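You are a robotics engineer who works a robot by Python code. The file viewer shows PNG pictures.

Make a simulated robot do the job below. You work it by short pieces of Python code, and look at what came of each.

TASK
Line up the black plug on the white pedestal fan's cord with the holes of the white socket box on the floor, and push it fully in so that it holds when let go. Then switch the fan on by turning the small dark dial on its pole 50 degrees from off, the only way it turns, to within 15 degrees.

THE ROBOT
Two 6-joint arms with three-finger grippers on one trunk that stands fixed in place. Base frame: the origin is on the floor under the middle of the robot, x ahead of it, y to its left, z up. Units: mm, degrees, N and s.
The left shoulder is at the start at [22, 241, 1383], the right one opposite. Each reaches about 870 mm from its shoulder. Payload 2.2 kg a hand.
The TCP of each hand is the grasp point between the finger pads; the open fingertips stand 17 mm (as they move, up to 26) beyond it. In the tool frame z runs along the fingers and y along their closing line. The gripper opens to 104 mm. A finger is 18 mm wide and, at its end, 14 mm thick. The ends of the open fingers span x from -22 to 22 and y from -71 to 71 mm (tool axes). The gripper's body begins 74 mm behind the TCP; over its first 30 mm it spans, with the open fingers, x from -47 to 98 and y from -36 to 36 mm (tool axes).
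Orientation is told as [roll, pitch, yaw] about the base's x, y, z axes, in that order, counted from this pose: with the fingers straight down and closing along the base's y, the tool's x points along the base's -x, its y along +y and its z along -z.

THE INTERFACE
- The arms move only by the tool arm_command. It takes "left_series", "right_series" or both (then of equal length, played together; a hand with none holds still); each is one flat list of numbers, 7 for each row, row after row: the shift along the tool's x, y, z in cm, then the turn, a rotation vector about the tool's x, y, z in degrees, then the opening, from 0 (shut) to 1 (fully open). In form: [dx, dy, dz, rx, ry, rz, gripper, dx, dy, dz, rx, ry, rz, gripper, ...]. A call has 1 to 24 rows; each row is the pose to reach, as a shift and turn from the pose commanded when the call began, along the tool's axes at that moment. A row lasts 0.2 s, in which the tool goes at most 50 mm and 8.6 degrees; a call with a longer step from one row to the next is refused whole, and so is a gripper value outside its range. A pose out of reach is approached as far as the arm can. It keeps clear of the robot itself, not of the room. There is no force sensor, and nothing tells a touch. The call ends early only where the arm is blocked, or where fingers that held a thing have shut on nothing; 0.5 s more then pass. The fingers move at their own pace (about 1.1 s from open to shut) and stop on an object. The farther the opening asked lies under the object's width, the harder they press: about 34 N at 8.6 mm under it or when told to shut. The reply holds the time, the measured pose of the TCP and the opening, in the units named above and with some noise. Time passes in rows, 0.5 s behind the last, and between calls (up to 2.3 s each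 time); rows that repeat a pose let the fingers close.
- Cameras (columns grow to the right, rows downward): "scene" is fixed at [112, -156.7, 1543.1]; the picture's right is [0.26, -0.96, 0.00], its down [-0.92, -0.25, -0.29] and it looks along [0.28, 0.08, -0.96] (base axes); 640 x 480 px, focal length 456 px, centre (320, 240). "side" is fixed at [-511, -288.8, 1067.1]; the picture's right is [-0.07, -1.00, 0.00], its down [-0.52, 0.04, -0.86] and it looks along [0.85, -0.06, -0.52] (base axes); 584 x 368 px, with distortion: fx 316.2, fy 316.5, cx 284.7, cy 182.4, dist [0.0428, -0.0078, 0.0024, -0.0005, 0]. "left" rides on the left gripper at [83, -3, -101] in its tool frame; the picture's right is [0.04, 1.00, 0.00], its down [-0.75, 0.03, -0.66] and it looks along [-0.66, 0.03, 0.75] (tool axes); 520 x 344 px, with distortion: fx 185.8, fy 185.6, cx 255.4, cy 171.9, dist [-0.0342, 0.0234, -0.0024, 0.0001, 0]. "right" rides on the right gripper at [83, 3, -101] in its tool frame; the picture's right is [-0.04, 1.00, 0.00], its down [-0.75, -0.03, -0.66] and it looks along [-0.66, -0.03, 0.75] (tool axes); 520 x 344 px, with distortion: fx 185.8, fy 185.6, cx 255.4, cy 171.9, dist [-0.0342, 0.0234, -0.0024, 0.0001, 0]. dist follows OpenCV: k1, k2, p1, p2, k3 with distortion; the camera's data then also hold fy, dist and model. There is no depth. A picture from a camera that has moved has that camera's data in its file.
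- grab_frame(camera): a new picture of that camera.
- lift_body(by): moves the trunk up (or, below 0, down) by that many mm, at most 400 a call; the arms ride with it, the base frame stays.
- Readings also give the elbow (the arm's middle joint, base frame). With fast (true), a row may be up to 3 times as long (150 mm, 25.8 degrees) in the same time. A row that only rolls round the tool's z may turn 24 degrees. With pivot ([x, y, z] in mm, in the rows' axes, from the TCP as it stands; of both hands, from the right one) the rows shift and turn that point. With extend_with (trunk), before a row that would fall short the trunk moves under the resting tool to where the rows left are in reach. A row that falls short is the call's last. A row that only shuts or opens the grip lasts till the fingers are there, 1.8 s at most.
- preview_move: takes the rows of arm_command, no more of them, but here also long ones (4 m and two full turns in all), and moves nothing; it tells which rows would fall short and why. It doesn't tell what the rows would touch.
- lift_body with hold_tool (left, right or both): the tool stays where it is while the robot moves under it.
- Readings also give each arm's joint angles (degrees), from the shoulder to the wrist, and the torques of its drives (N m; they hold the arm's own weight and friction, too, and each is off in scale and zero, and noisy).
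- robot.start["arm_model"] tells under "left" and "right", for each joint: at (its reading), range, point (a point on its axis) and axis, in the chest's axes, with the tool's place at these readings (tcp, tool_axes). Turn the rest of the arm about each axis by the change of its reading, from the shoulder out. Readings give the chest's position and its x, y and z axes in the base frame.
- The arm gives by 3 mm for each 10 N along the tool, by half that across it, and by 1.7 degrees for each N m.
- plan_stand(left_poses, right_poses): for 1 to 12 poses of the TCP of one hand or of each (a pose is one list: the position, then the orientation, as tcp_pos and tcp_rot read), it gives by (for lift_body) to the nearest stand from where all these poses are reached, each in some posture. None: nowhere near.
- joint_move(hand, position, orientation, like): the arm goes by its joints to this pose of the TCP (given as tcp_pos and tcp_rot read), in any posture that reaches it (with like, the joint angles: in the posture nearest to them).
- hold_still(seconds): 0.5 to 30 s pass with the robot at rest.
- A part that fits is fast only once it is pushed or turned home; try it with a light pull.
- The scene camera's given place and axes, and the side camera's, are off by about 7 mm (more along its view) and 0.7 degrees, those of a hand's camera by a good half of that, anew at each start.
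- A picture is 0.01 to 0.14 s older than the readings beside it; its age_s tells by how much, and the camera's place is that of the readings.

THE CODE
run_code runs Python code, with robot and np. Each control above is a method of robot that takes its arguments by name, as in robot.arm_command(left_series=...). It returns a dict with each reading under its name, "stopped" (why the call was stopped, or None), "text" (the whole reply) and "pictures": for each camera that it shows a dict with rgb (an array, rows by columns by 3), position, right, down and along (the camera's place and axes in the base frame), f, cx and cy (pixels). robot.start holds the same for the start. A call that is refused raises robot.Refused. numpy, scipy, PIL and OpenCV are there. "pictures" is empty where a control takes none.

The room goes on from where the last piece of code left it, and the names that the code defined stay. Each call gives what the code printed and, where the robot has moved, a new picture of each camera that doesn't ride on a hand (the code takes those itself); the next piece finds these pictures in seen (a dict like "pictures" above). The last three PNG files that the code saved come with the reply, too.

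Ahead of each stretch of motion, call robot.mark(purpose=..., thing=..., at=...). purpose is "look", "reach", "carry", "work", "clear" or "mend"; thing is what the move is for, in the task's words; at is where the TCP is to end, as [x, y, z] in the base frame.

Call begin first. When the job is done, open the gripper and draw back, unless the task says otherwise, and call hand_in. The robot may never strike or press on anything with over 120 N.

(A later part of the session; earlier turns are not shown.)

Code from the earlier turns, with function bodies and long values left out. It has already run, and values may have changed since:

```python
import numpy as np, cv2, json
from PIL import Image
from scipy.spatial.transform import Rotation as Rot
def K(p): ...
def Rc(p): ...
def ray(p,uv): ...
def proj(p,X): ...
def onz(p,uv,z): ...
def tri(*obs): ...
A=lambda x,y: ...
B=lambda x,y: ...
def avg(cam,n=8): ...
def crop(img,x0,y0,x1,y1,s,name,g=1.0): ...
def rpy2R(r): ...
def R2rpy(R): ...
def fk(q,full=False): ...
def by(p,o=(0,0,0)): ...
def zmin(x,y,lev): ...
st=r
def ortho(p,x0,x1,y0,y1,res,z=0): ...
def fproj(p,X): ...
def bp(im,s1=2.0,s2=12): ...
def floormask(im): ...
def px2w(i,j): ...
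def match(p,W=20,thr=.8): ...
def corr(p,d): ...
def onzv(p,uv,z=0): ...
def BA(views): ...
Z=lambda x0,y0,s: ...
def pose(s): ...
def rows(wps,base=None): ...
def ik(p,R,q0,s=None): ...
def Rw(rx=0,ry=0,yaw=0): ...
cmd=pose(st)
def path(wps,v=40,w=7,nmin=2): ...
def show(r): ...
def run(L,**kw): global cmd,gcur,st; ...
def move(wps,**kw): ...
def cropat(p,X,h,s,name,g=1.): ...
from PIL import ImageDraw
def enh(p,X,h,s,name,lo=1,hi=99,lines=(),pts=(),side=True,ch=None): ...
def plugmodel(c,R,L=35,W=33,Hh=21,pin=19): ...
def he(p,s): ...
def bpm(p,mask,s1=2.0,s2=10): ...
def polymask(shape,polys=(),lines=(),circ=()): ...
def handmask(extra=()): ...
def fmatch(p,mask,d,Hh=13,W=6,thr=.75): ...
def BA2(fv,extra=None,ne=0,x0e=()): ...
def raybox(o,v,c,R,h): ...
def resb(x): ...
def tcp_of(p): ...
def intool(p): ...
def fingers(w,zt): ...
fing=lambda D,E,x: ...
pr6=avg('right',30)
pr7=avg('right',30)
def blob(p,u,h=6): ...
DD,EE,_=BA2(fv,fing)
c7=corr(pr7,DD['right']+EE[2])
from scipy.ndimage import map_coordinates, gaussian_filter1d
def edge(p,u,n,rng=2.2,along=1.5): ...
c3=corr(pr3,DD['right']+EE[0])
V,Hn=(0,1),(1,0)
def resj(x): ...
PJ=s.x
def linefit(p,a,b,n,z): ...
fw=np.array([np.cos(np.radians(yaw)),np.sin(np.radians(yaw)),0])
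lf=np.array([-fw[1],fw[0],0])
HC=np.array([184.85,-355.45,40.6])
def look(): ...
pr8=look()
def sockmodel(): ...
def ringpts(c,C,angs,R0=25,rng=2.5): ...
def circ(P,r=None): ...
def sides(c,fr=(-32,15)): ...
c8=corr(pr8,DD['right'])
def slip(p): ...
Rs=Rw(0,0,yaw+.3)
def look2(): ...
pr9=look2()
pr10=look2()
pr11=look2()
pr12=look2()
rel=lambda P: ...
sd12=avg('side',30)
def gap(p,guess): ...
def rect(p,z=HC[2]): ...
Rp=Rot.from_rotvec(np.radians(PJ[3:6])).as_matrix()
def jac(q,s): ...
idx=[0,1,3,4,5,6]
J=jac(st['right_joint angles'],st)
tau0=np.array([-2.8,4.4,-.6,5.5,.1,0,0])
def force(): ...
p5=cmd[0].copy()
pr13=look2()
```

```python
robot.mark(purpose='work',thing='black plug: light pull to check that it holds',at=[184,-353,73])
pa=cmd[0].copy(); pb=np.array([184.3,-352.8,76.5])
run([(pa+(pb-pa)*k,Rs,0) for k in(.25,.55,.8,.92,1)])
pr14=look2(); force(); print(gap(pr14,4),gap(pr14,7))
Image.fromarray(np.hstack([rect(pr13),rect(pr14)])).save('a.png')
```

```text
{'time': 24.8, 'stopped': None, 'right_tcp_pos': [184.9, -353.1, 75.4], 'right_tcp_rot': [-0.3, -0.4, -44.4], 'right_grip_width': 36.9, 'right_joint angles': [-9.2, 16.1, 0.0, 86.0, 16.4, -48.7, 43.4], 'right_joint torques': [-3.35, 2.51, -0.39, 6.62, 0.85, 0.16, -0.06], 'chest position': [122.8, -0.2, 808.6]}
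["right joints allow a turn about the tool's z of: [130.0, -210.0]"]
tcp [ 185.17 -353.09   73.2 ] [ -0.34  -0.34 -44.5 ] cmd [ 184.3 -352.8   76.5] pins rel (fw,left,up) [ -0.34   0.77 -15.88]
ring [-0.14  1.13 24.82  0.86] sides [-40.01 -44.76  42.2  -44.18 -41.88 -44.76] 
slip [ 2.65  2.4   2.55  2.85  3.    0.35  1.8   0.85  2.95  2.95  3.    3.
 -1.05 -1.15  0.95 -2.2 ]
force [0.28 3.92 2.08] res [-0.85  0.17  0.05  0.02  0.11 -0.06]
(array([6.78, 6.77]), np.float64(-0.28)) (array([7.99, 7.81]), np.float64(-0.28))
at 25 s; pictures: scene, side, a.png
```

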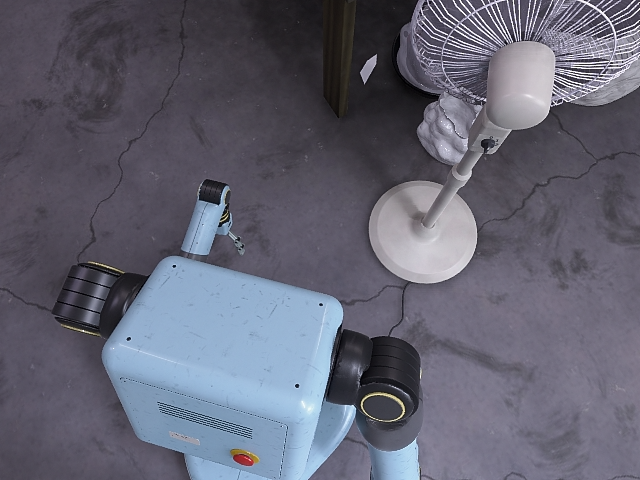

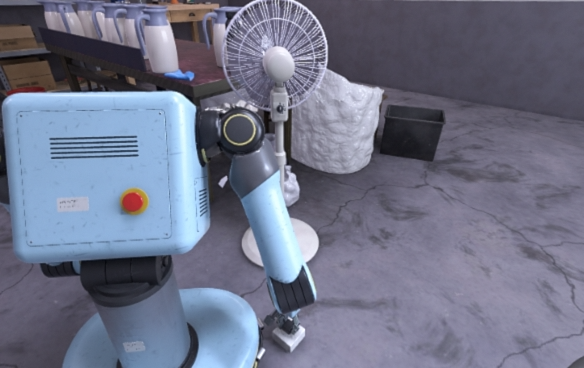

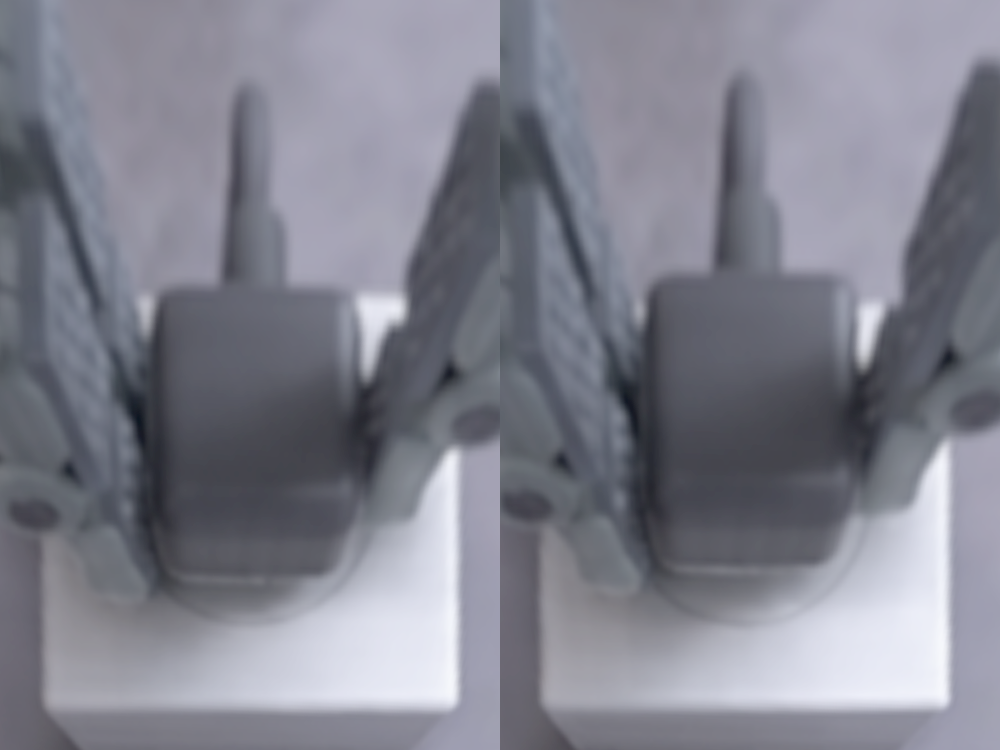

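```python
sc14=avg('scene',12); cs14=corr(sc14,DD['scene']); c14=corr(pr14,DD['right']); sd14=avg('side',30); cd14=corr(sd14,DD['side'])
crop(sc14['rgb'],370,275,440,345,12,'a.png',.8); crop(pr14['rgb'],270,120,420,250,7,'b.png',.7)
def strip(p): return (255*(cv2.resize(p['rgb'][105:235,225:405],None,fx=3.5,fy=3.5,interpolation=cv2.INTER_CUBIC)/255.)**.65).astype(np.uint8)
Image.fromarray(np.vstack([np.hstack([strip(pr6),strip(pr7)]),np.hstack([strip(pr8),strip(pr10)]),np.hstack([strip(pr12),strip(pr14)])])).save('c.png')
```

```text
at 25 s; pictures: a.png, b.png, c.png
```

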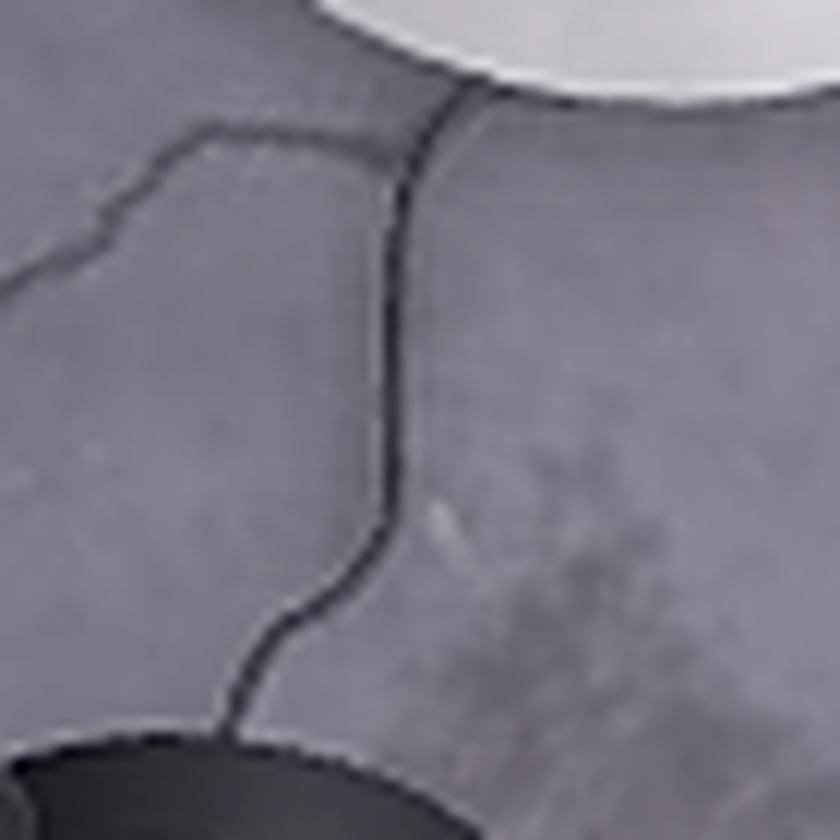

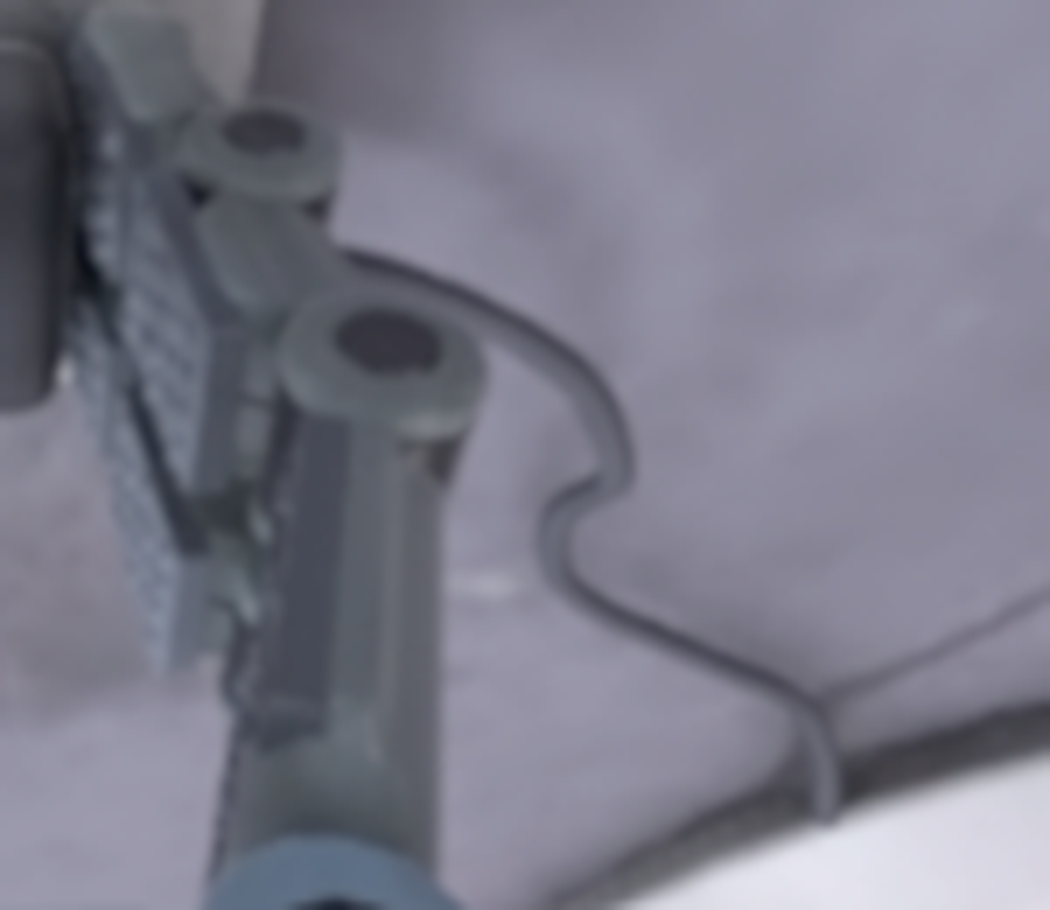

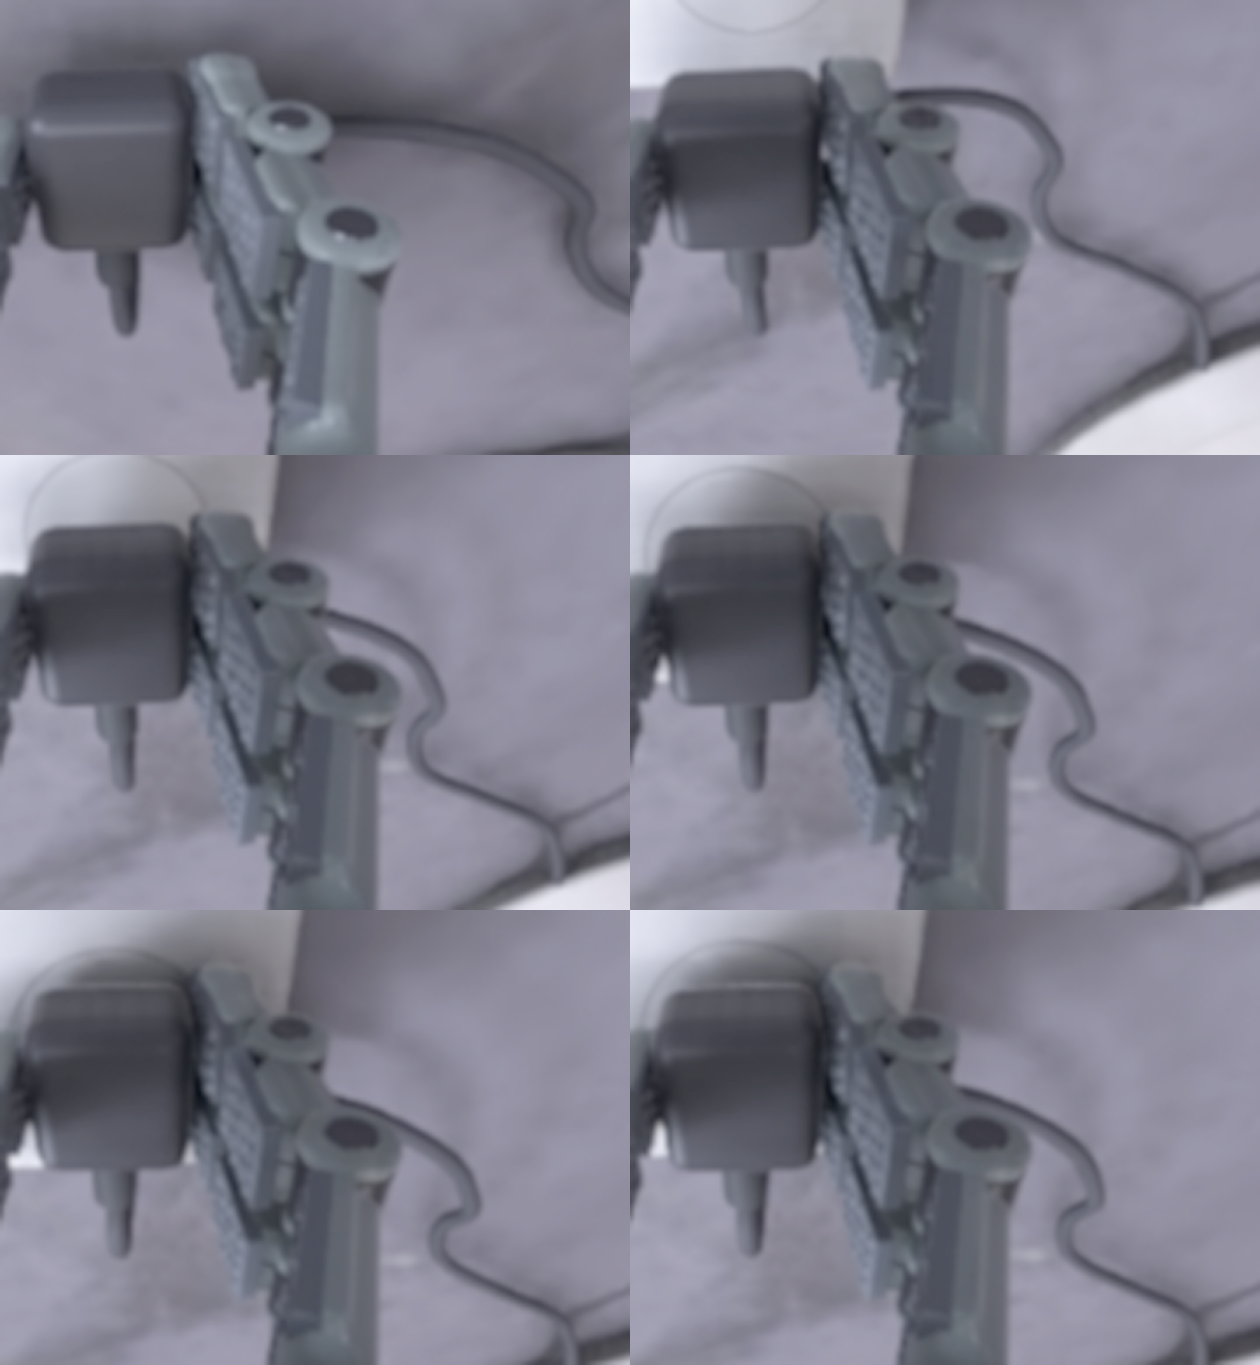

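```python
zs,zh=Z(370,275,12),Z(270,120,7)
hc=np.array([zh(*t) for t in[(345,262),(420,285),(500,325),(570,370),(605,420),(618,470),(590,490),(555,520),(553,560),(600,605),(700,655),(800,705),(825,760),(826,820)]])
hd=np.concatenate([np.linspace(hc[i],hc[i+1],20) for i in range(len(hc)-1)])
for t in[(400,200),(392,400),(390,520),(335,595),(280,635),(245,690),(228,735)]:
    best=min(((tri((cs14,zs(*t)),(c14,u)),u) for u in hd),key=lambda a:a[0][1][0]); print(t,best[0],best[1],'rel',rel(best[0][0]))
for u in hc[:5]: print(u,[rel(onz(c14,u,z))[:2] for z in(3,15,25,35,43)])
def width(p,u,n):
    g=p['rgb'].astype(float).mean(2); n=np.array(n,float);n/=np.linalg.norm(n); s=np.arange(-8,8.01,1.); return map_coordinates(g,[u[1]+s*n[1],u[0]+s*n[0]],order=3).round()
print(width(pr14,hc[2],(-.5,1)),width(pr14,hc[4],(1,-.4)),width(pr14,hc[-2],(1,0)))
print(width(pr6,(225+400/3.5,105+130/3.5),(0,1)), width(pr7,(225+310/3.5,105+96/3.5),(0,1)))
u=(225+400/3.5,105+130/3.5); print(onz(corr(pr6,DD['right']),u,3))
print('pr7',[rel(onz(c7,(225+270/3.5,105+97/3.5),z))[:2] for z in(3,15,25,35,43,55)])
print('pr8',[rel(onz(c8,(225+325/3.5,105+(618-455)/3.5),z))[:2] for z in(3,15,25,35,43,55)])
```

```text
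(400, 200) (array([ 477.3 , -349.83, -105.68]), [0.0, 0.0]) [357.   183.64] rel [ 203.37  210.24 -146.28]
(392, 400) (array([ 405.49, -351.57,  -38.06]), [0.1, 0.1]) [351.42 191.53] rel [153.69 158.35 -78.66]
(390, 520) (array([ 388.09, -371.58, -138.52]), [0.1, 0.1]) [321.04 157.62] rel [ 155.46  131.9  -179.12]
(335, 595) (array([ 354.04, -353.25,  -84.08]), [0.0, 0.0]) [326.68 159.35] rel [ 118.4   120.88 -124.68]
(280, 635) (array([ 331.65, -334.17,  -32.04]), [0.0, 0.0]) [339.12 165.03] rel [ 89.07 118.61 -72.64]
(245, 690) (array([ 306.34, -320.68,   31.73]), [0.0, 0.0]) [356.61 182.13] rel [ 61.61 110.34  -8.87]
(228, 735) (array([ 294.5 , -319.78,   23.53]), [0.0, 0.0]) [349.35 171.34] rel [ 52.58 102.61 -17.07]
[318.79 156.93] [array([47.02, 72.62]), array([37.98, 68.04]), array([30.45, 64.22]), array([22.92, 60.41]), array([16.9 , 57.35])]
[329.5  160.21] [array([52.3 , 86.36]), array([42.9 , 80.85]), array([35.07, 76.26]), array([27.25, 71.66]), array([20.98, 67.99])]
[340.93 165.93] [array([ 61.61, 102.42]), array([51.58, 95.82]), array([43.23, 90.32]), array([34.87, 84.81]), array([28.19, 80.41])]
[350.93 172.36] [array([ 72.6 , 117.92]), array([ 61.83, 110.27]), array([ 52.85, 103.89]), array([43.87, 97.51]), array([36.69, 92.41])]
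[355.93 179.5 ] [array([ 85.39, 128.28]), array([ 73.75, 119.92]), array([ 64.05, 112.96]), array([ 54.35, 105.99]), array([ 46.59, 100.42])]
[112. 113. 114. 116. 113.  90.  57.  50.  64.  74.  84.  95.  98.  86.
  72.  64.  64.] [ 99. 100. 100. 100.  96.  85.  77.  75.  72.  63.  65.  89. 107. 111.
 110. 111. 112.] [91. 82. 70. 60. 55. 55. 62. 72. 74. 65. 54. 47. 45. 44. 43. 40. 39.]
[49. 45. 43. 40. 36. 34. 38. 44. 48. 48. 53. 66. 73. 75. 76. 77. 78.] [112. 113. 113. 114. 107.  80.  47.  39.  47.  56.  72.  80.  72.  61.
  56.  57.  62.]
[ 327.74 -490.04    3.  ]
pr7 [array([67.88, 53.17]), array([61.18, 50.18]), array([55.59, 47.68]), array([50.  , 45.19]), array([45.53, 43.2 ]), array([38.83, 40.2 ])]
pr8 [array([53.84, 74.25]), array([45.4 , 69.89]), array([38.36, 66.26]), array([31.32, 62.63]), array([25.69, 59.72]), array([17.25, 55.36])]
at 25 s; pictures: none, as the robot has not moved
```

```python
robot.mark(purpose='mend',thing="fan's cord under the black plug",at=[184,-353,72])
pc=np.array([184.3,-353.6,71.5])
run([(pc+[0,0,1.5],Rs,0),(pc,Rs,0),(pc,Rs,1.0)])
pr15=look()
Image.fromarray(pr15['rgb']).resize((1040,688),Image.BICUBIC).save('a.png')
def rect2(p,z=43,name='b.png'):
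    c=corr(p,DD['right'])
    a,b=np.meshgrid(np.arange(130,-50,-.2),np.arange(140,-60,-.2),indexing='ij'); P=np.r_[HC[:2],z]+(a[...,None])*fw+b[...,None]*lf; uv=fproj(c,P.reshape(-1,3)).reshape(a.shape+(2,)).astype(np.float32)
    im=Image.fromarray((255*(cv2.remap(p['rgb'],uv[...,0],uv[...,1],cv2.INTER_CUBIC)/255.)**.7).astype(np.uint8)); d=ImageDraw.Draw(im)
    for f_ in range(-40,130,20):
        for l_ in range(-40,140,20): x,y=(140-l_)*5,(130-f_)*5; d.ellipse([x-2,y-2,x+2,y+2],fill=(255,0,0) if f_ and l_ else (0,255,0))
    im.save(name)
rect2(pr15)
sd15=avg('side',30); crop(sd15['rgb'],262,292,326,356,14,'c.png',.8)
```

```text
{'time': 26.7, 'stopped': None, 'right_tcp_pos': [182.3, -352.8, 70.9], 'right_tcp_rot': [-0.1, 0.0, -44.5], 'right_grip_width': 103.9, 'right_joint angles': [-8.6, 16.0, 0.0, 84.7, 17.1, -48.2, 42.6], 'right_joint torques': [-3.14, 3.95, -0.26, 5.26, -0.02, 0.07, 0.01], 'chest position': [122.7, 0.0, 808.7]}
["right joints allow a turn about the tool's z of: [130.0, -210.0]"]
tcp [ 183.02 -353.09   70.4 ] [ -0.08   0.   -44.53] cmd [ 184.3 -353.6   71.5] pins rel (fw,left,up) [ -2.16  -0.53 -18.7 ]
at 27 s; pictures: scene, side, a.png, b.png, c.png
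```

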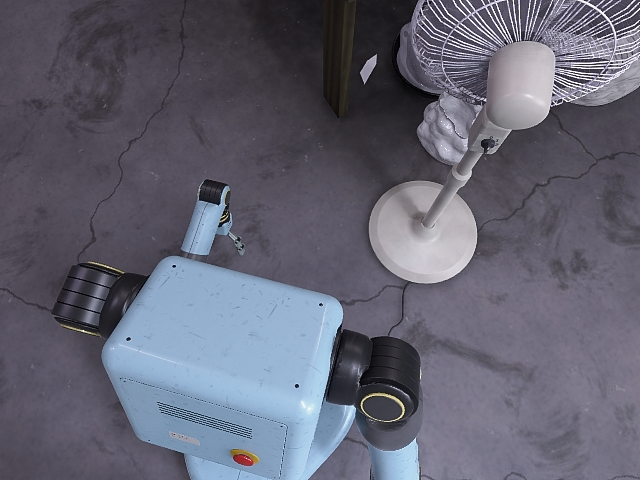

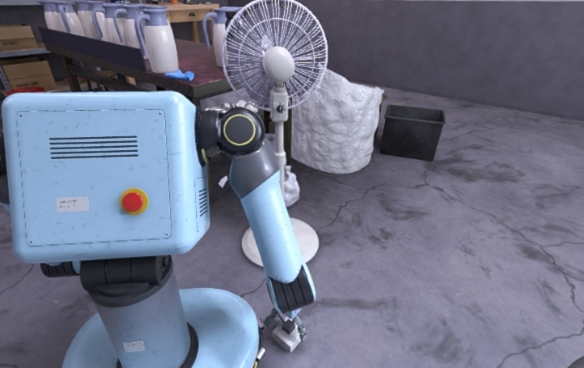

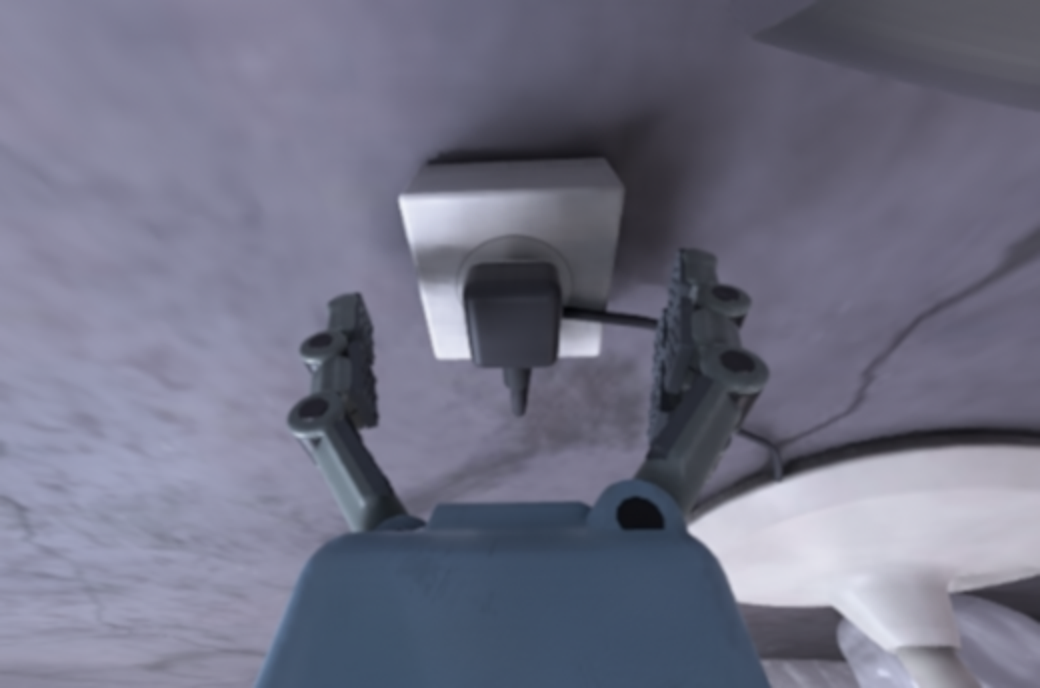

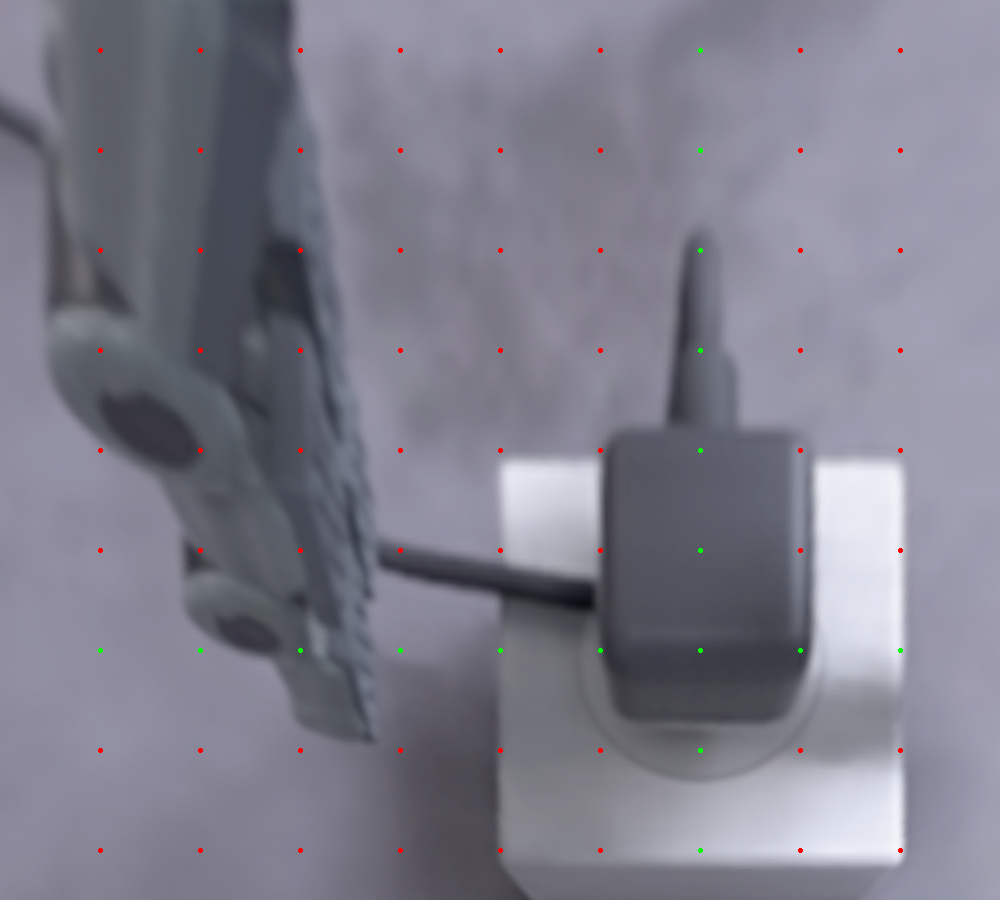

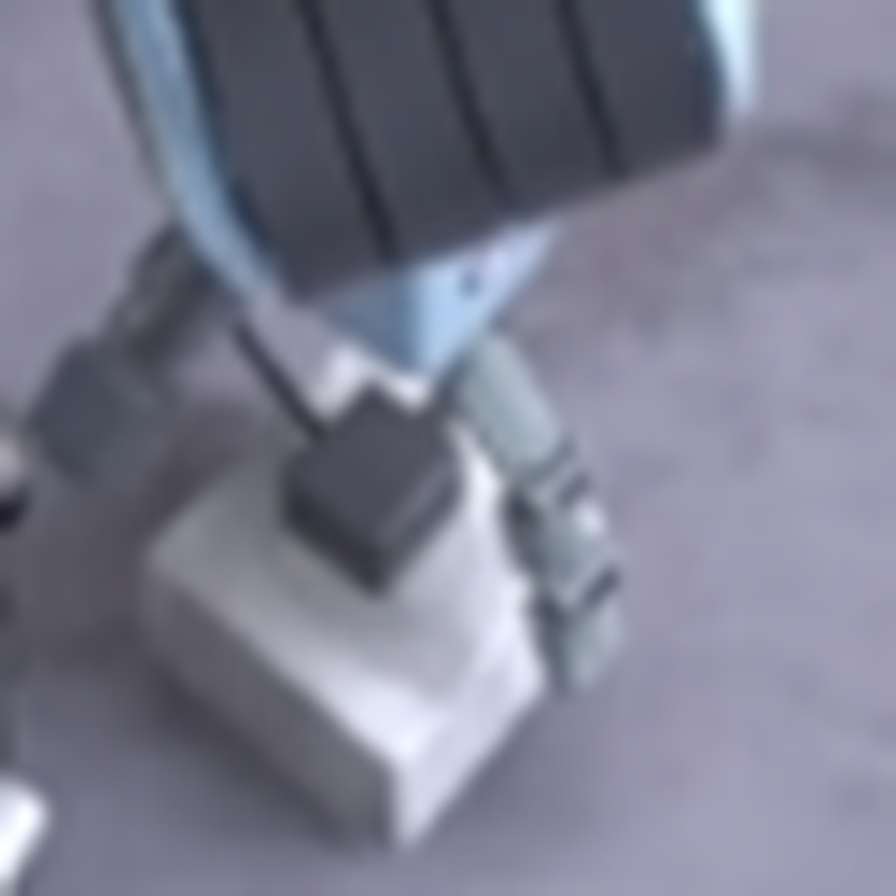

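```python
def SP(f,l,z): return np.r_[HC[:2],z]+f*fw+l*lf
print(rel(cmd[0]))
wps=[(SP(-9,0,63),Rs,1.),(SP(-8,0,42),Rs,1.),(SP(18,0,35),Rs,1.),(SP(54,0,30),Rs,1.)]
L=path(wps,v=13); pv=robot.preview_move(right_series=rows(L,cmd))['text']; print(pv,len(L))
assert pv.startswith('every')
robot.mark(purpose='mend',thing="fan's cord under the black plug",at=[float(v) for v in wps[-1][0]])
run(L); pr16=look()
Image.fromarray(pr16['rgb']).resize((1040,688),Image.BICUBIC).save('a.png'); rect2(pr16)
sd16=avg('side',30); crop(sd16['rgb'],262,292,326,356,14,'c.png',.8)
```

```text
[-1.69  0.92 30.9 ]
every row is in reach 9
{'time': 28.9, 'stopped': None, 'right_tcp_pos': [221.5, -394.0, 30.0], 'right_tcp_rot': [0.0, 0.0, -44.4], 'right_grip_width': 103.9, 'right_joint angles': [2.7, 18.0, 0.0, 67.7, 23.9, -43.6, 34.5], 'right_joint torques': [-0.31, 7.54, -0.44, 4.16, -0.19, 0.19, 0.18], 'chest position': [122.7, -0.1, 808.7]}
["right joints allow a turn about the tool's z of: [130.0, -200.0]"]
tcp [ 222.1  -393.43   30.24] [  0.03   0.04 -44.36] cmd [ 223.13 -393.53   30.  ] pins rel (fw,left,up) [ 53.97  -1.47 -58.86]
at 29 s; pictures: scene, side, a.png, b.png, c.png
```

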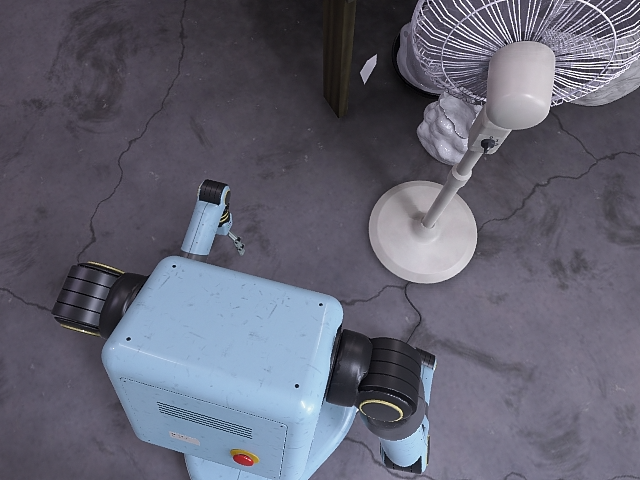

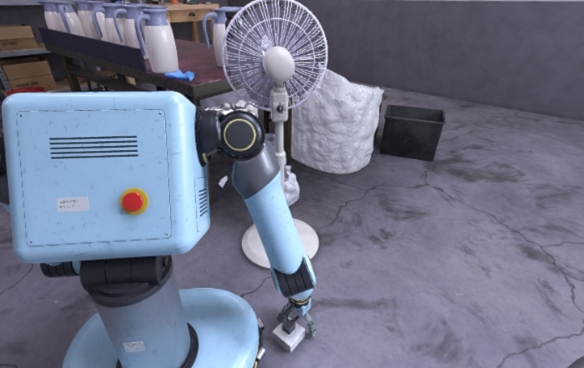

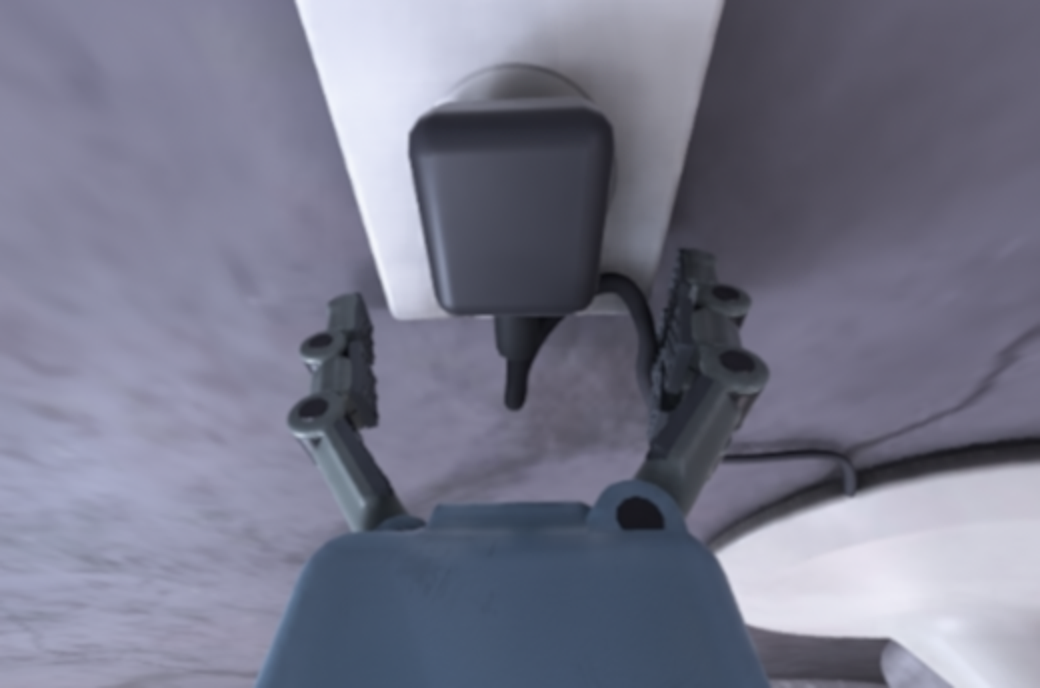

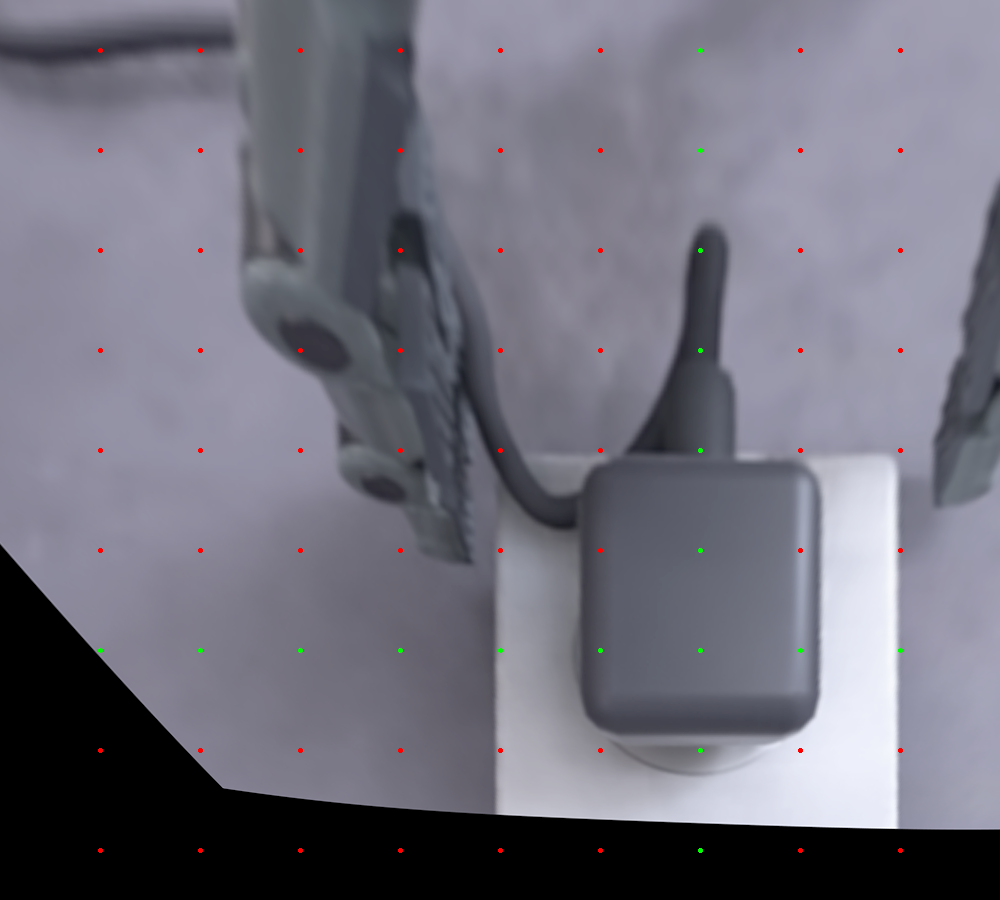

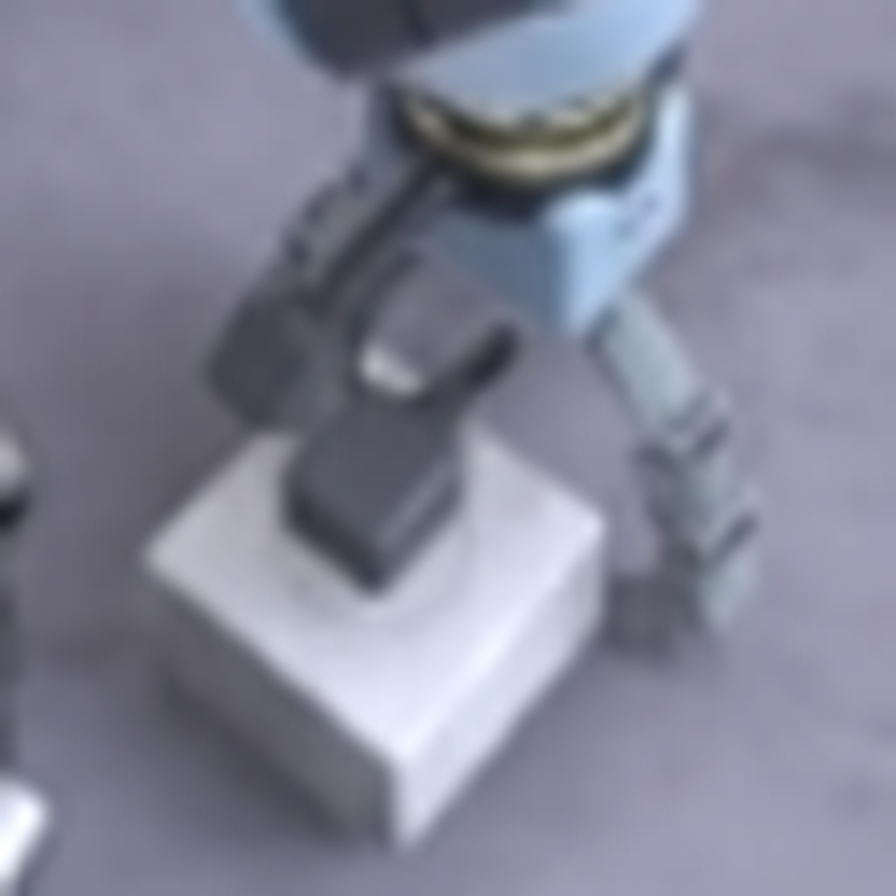

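```python
robot.mark(purpose='mend',thing="fan's cord under the black plug",at=[float(v) for v in SP(90,0,26)])
move([(SP(90,0,26),Rs,1.)],v=13); pr17=look()
Image.fromarray(pr17['rgb']).resize((1040,688),Image.BICUBIC).save('a.png'); rect2(pr17)
sd17=avg('side',30); crop(sd17['rgb'],262,292,326,356,14,'c.png',.8)
```

```text
{'time': 30.0, 'stopped': None, 'right_tcp_pos': [245.7, -416.9, 24.5], 'right_tcp_rot': [0.0, 0.0, -44.4], 'right_grip_width': 103.9, 'right_joint angles': [7.7, 19.9, 0.0, 62.0, 27.4, -43.8, 31.0], 'right_joint torques': [0.66, 8.58, -0.31, 4.46, -0.08, 0.21, 0.18], 'chest position': [122.8, -0.1, 808.7]}
["right joints allow a turn about the tool's z of: [140.0, -200.0]"]
tcp [ 248.01 -418.79   24.52] [ -0.06   0.05 -44.32] cmd [ 248.66 -418.92   26.  ] pins rel (fw,left,up) [ 90.21  -1.26 -64.58]
at 30 s; pictures: scene, side, a.png, b.png, c.png
```

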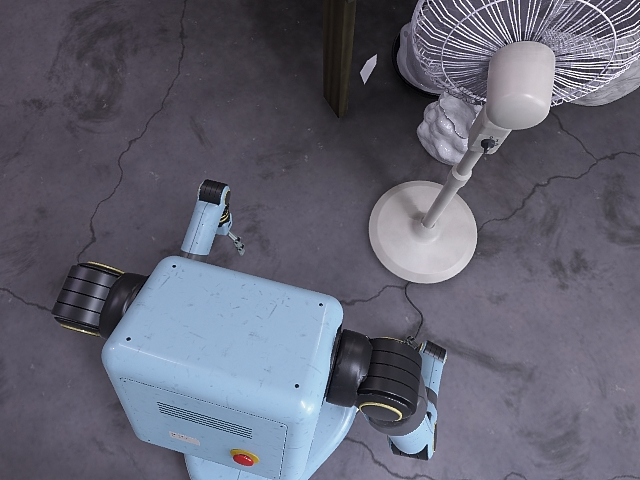

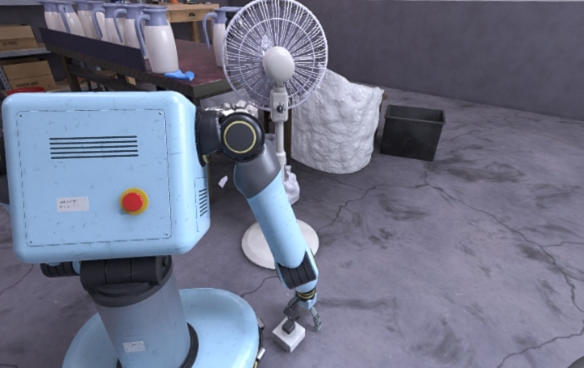

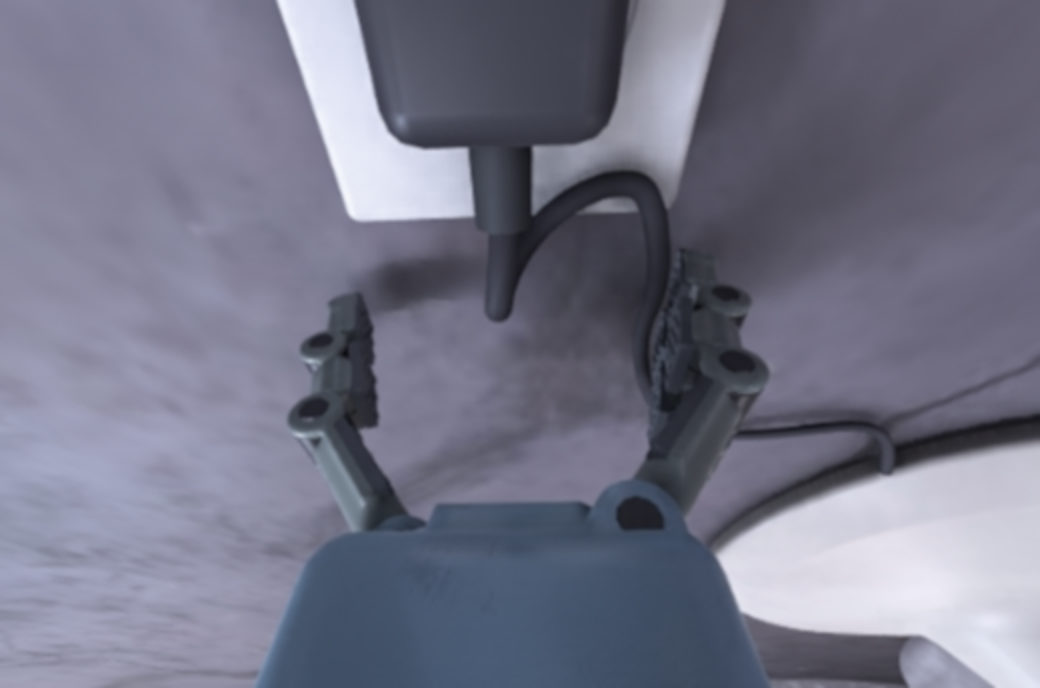

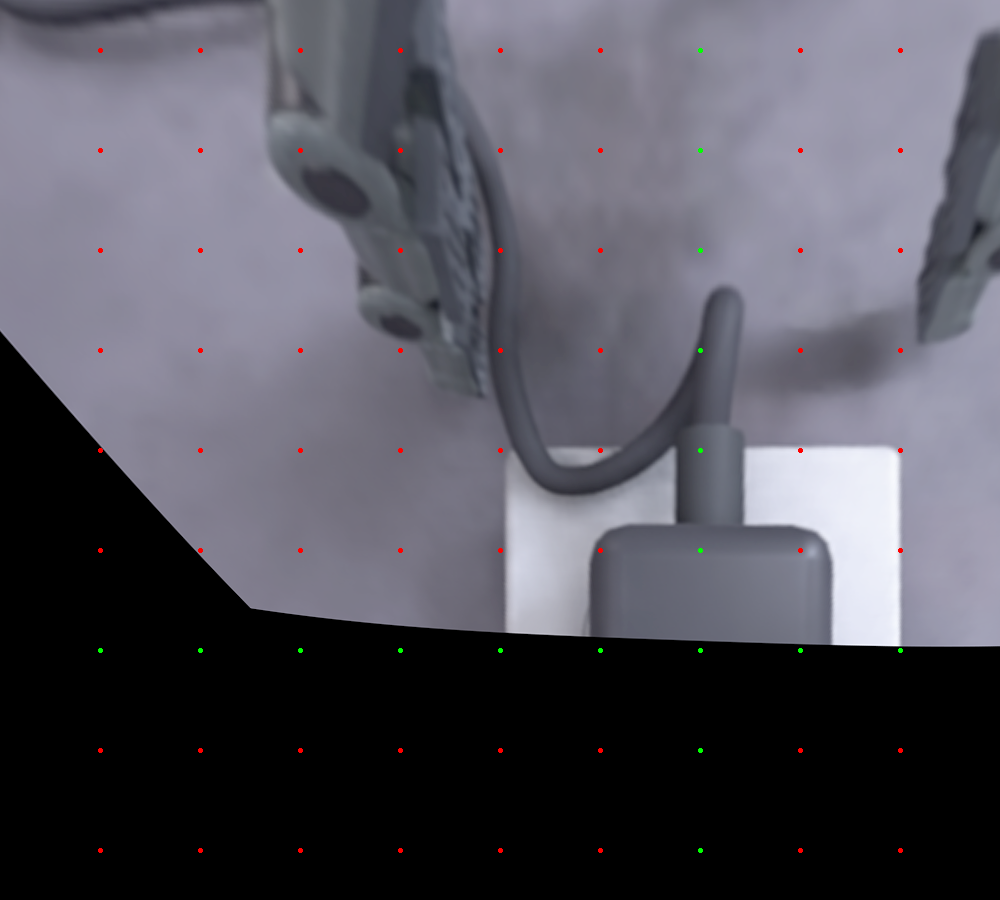

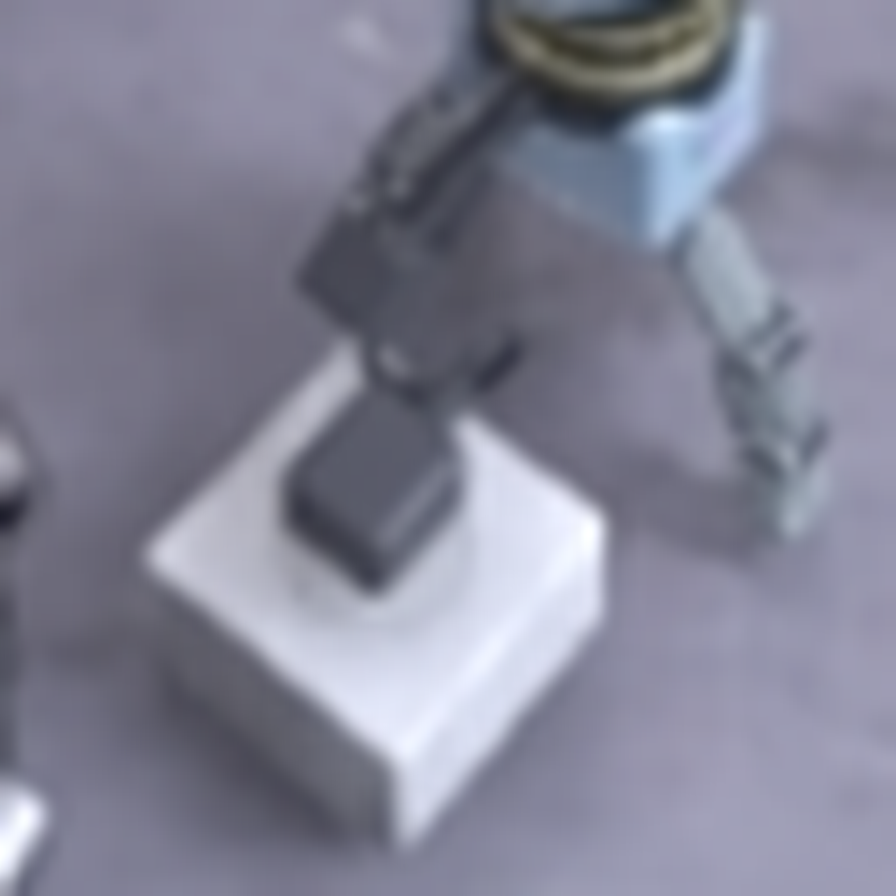

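```python
pg=SP(.3,.9,76)
robot.mark(purpose='mend',thing='black plug',at=[float(v) for v in pg])
move([(SP(89,5,50),Rs,1.),(SP(76,5,78),Rs,1.),(SP(35,2,82),Rs,.8),(pg,Rs,.6)],v=22); pr18=look()
Image.fromarray(pr18['rgb']).resize((1040,688),Image.BICUBIC).save('a.png'); rect2(pr18)
sd18=avg('side',30); crop(sd18['rgb'],262,292,326,356,14,'c.png',.8); print(gap(pr15,5),gap(pr18,5))
```

```text
{'time': 32.0, 'stopped': None, 'right_tcp_pos': [192.8, -353.3, 77.1], 'right_tcp_rot': [0.9, -0.8, -44.3], 'right_grip_width': 64.7, 'right_joint angles': [-8.7, 16.6, 0.0, 86.0, 17.7, -48.2, 42.8], 'right_joint torques': [-15.27, 3.86, -0.55, -2.24, -0.26, -3.69, -0.1], 'chest position': [122.7, 0.0, 808.8]}
["right joints allow a turn about the tool's z of: [130.0, -210.0]"]
tcp [ 194.78 -353.54   76.35] [  0.92  -0.81 -44.34] cmd [ 185.7  -355.02   76.  ] pins rel (fw,left,up) [  7.18   8.31 -12.74]
(array([7.69, 7.68]), np.float64(-0.13)) (array([7.26, 7.81]), np.float64(-0.48))
at 32 s; pictures: scene, side, a.png, b.png, c.png
```

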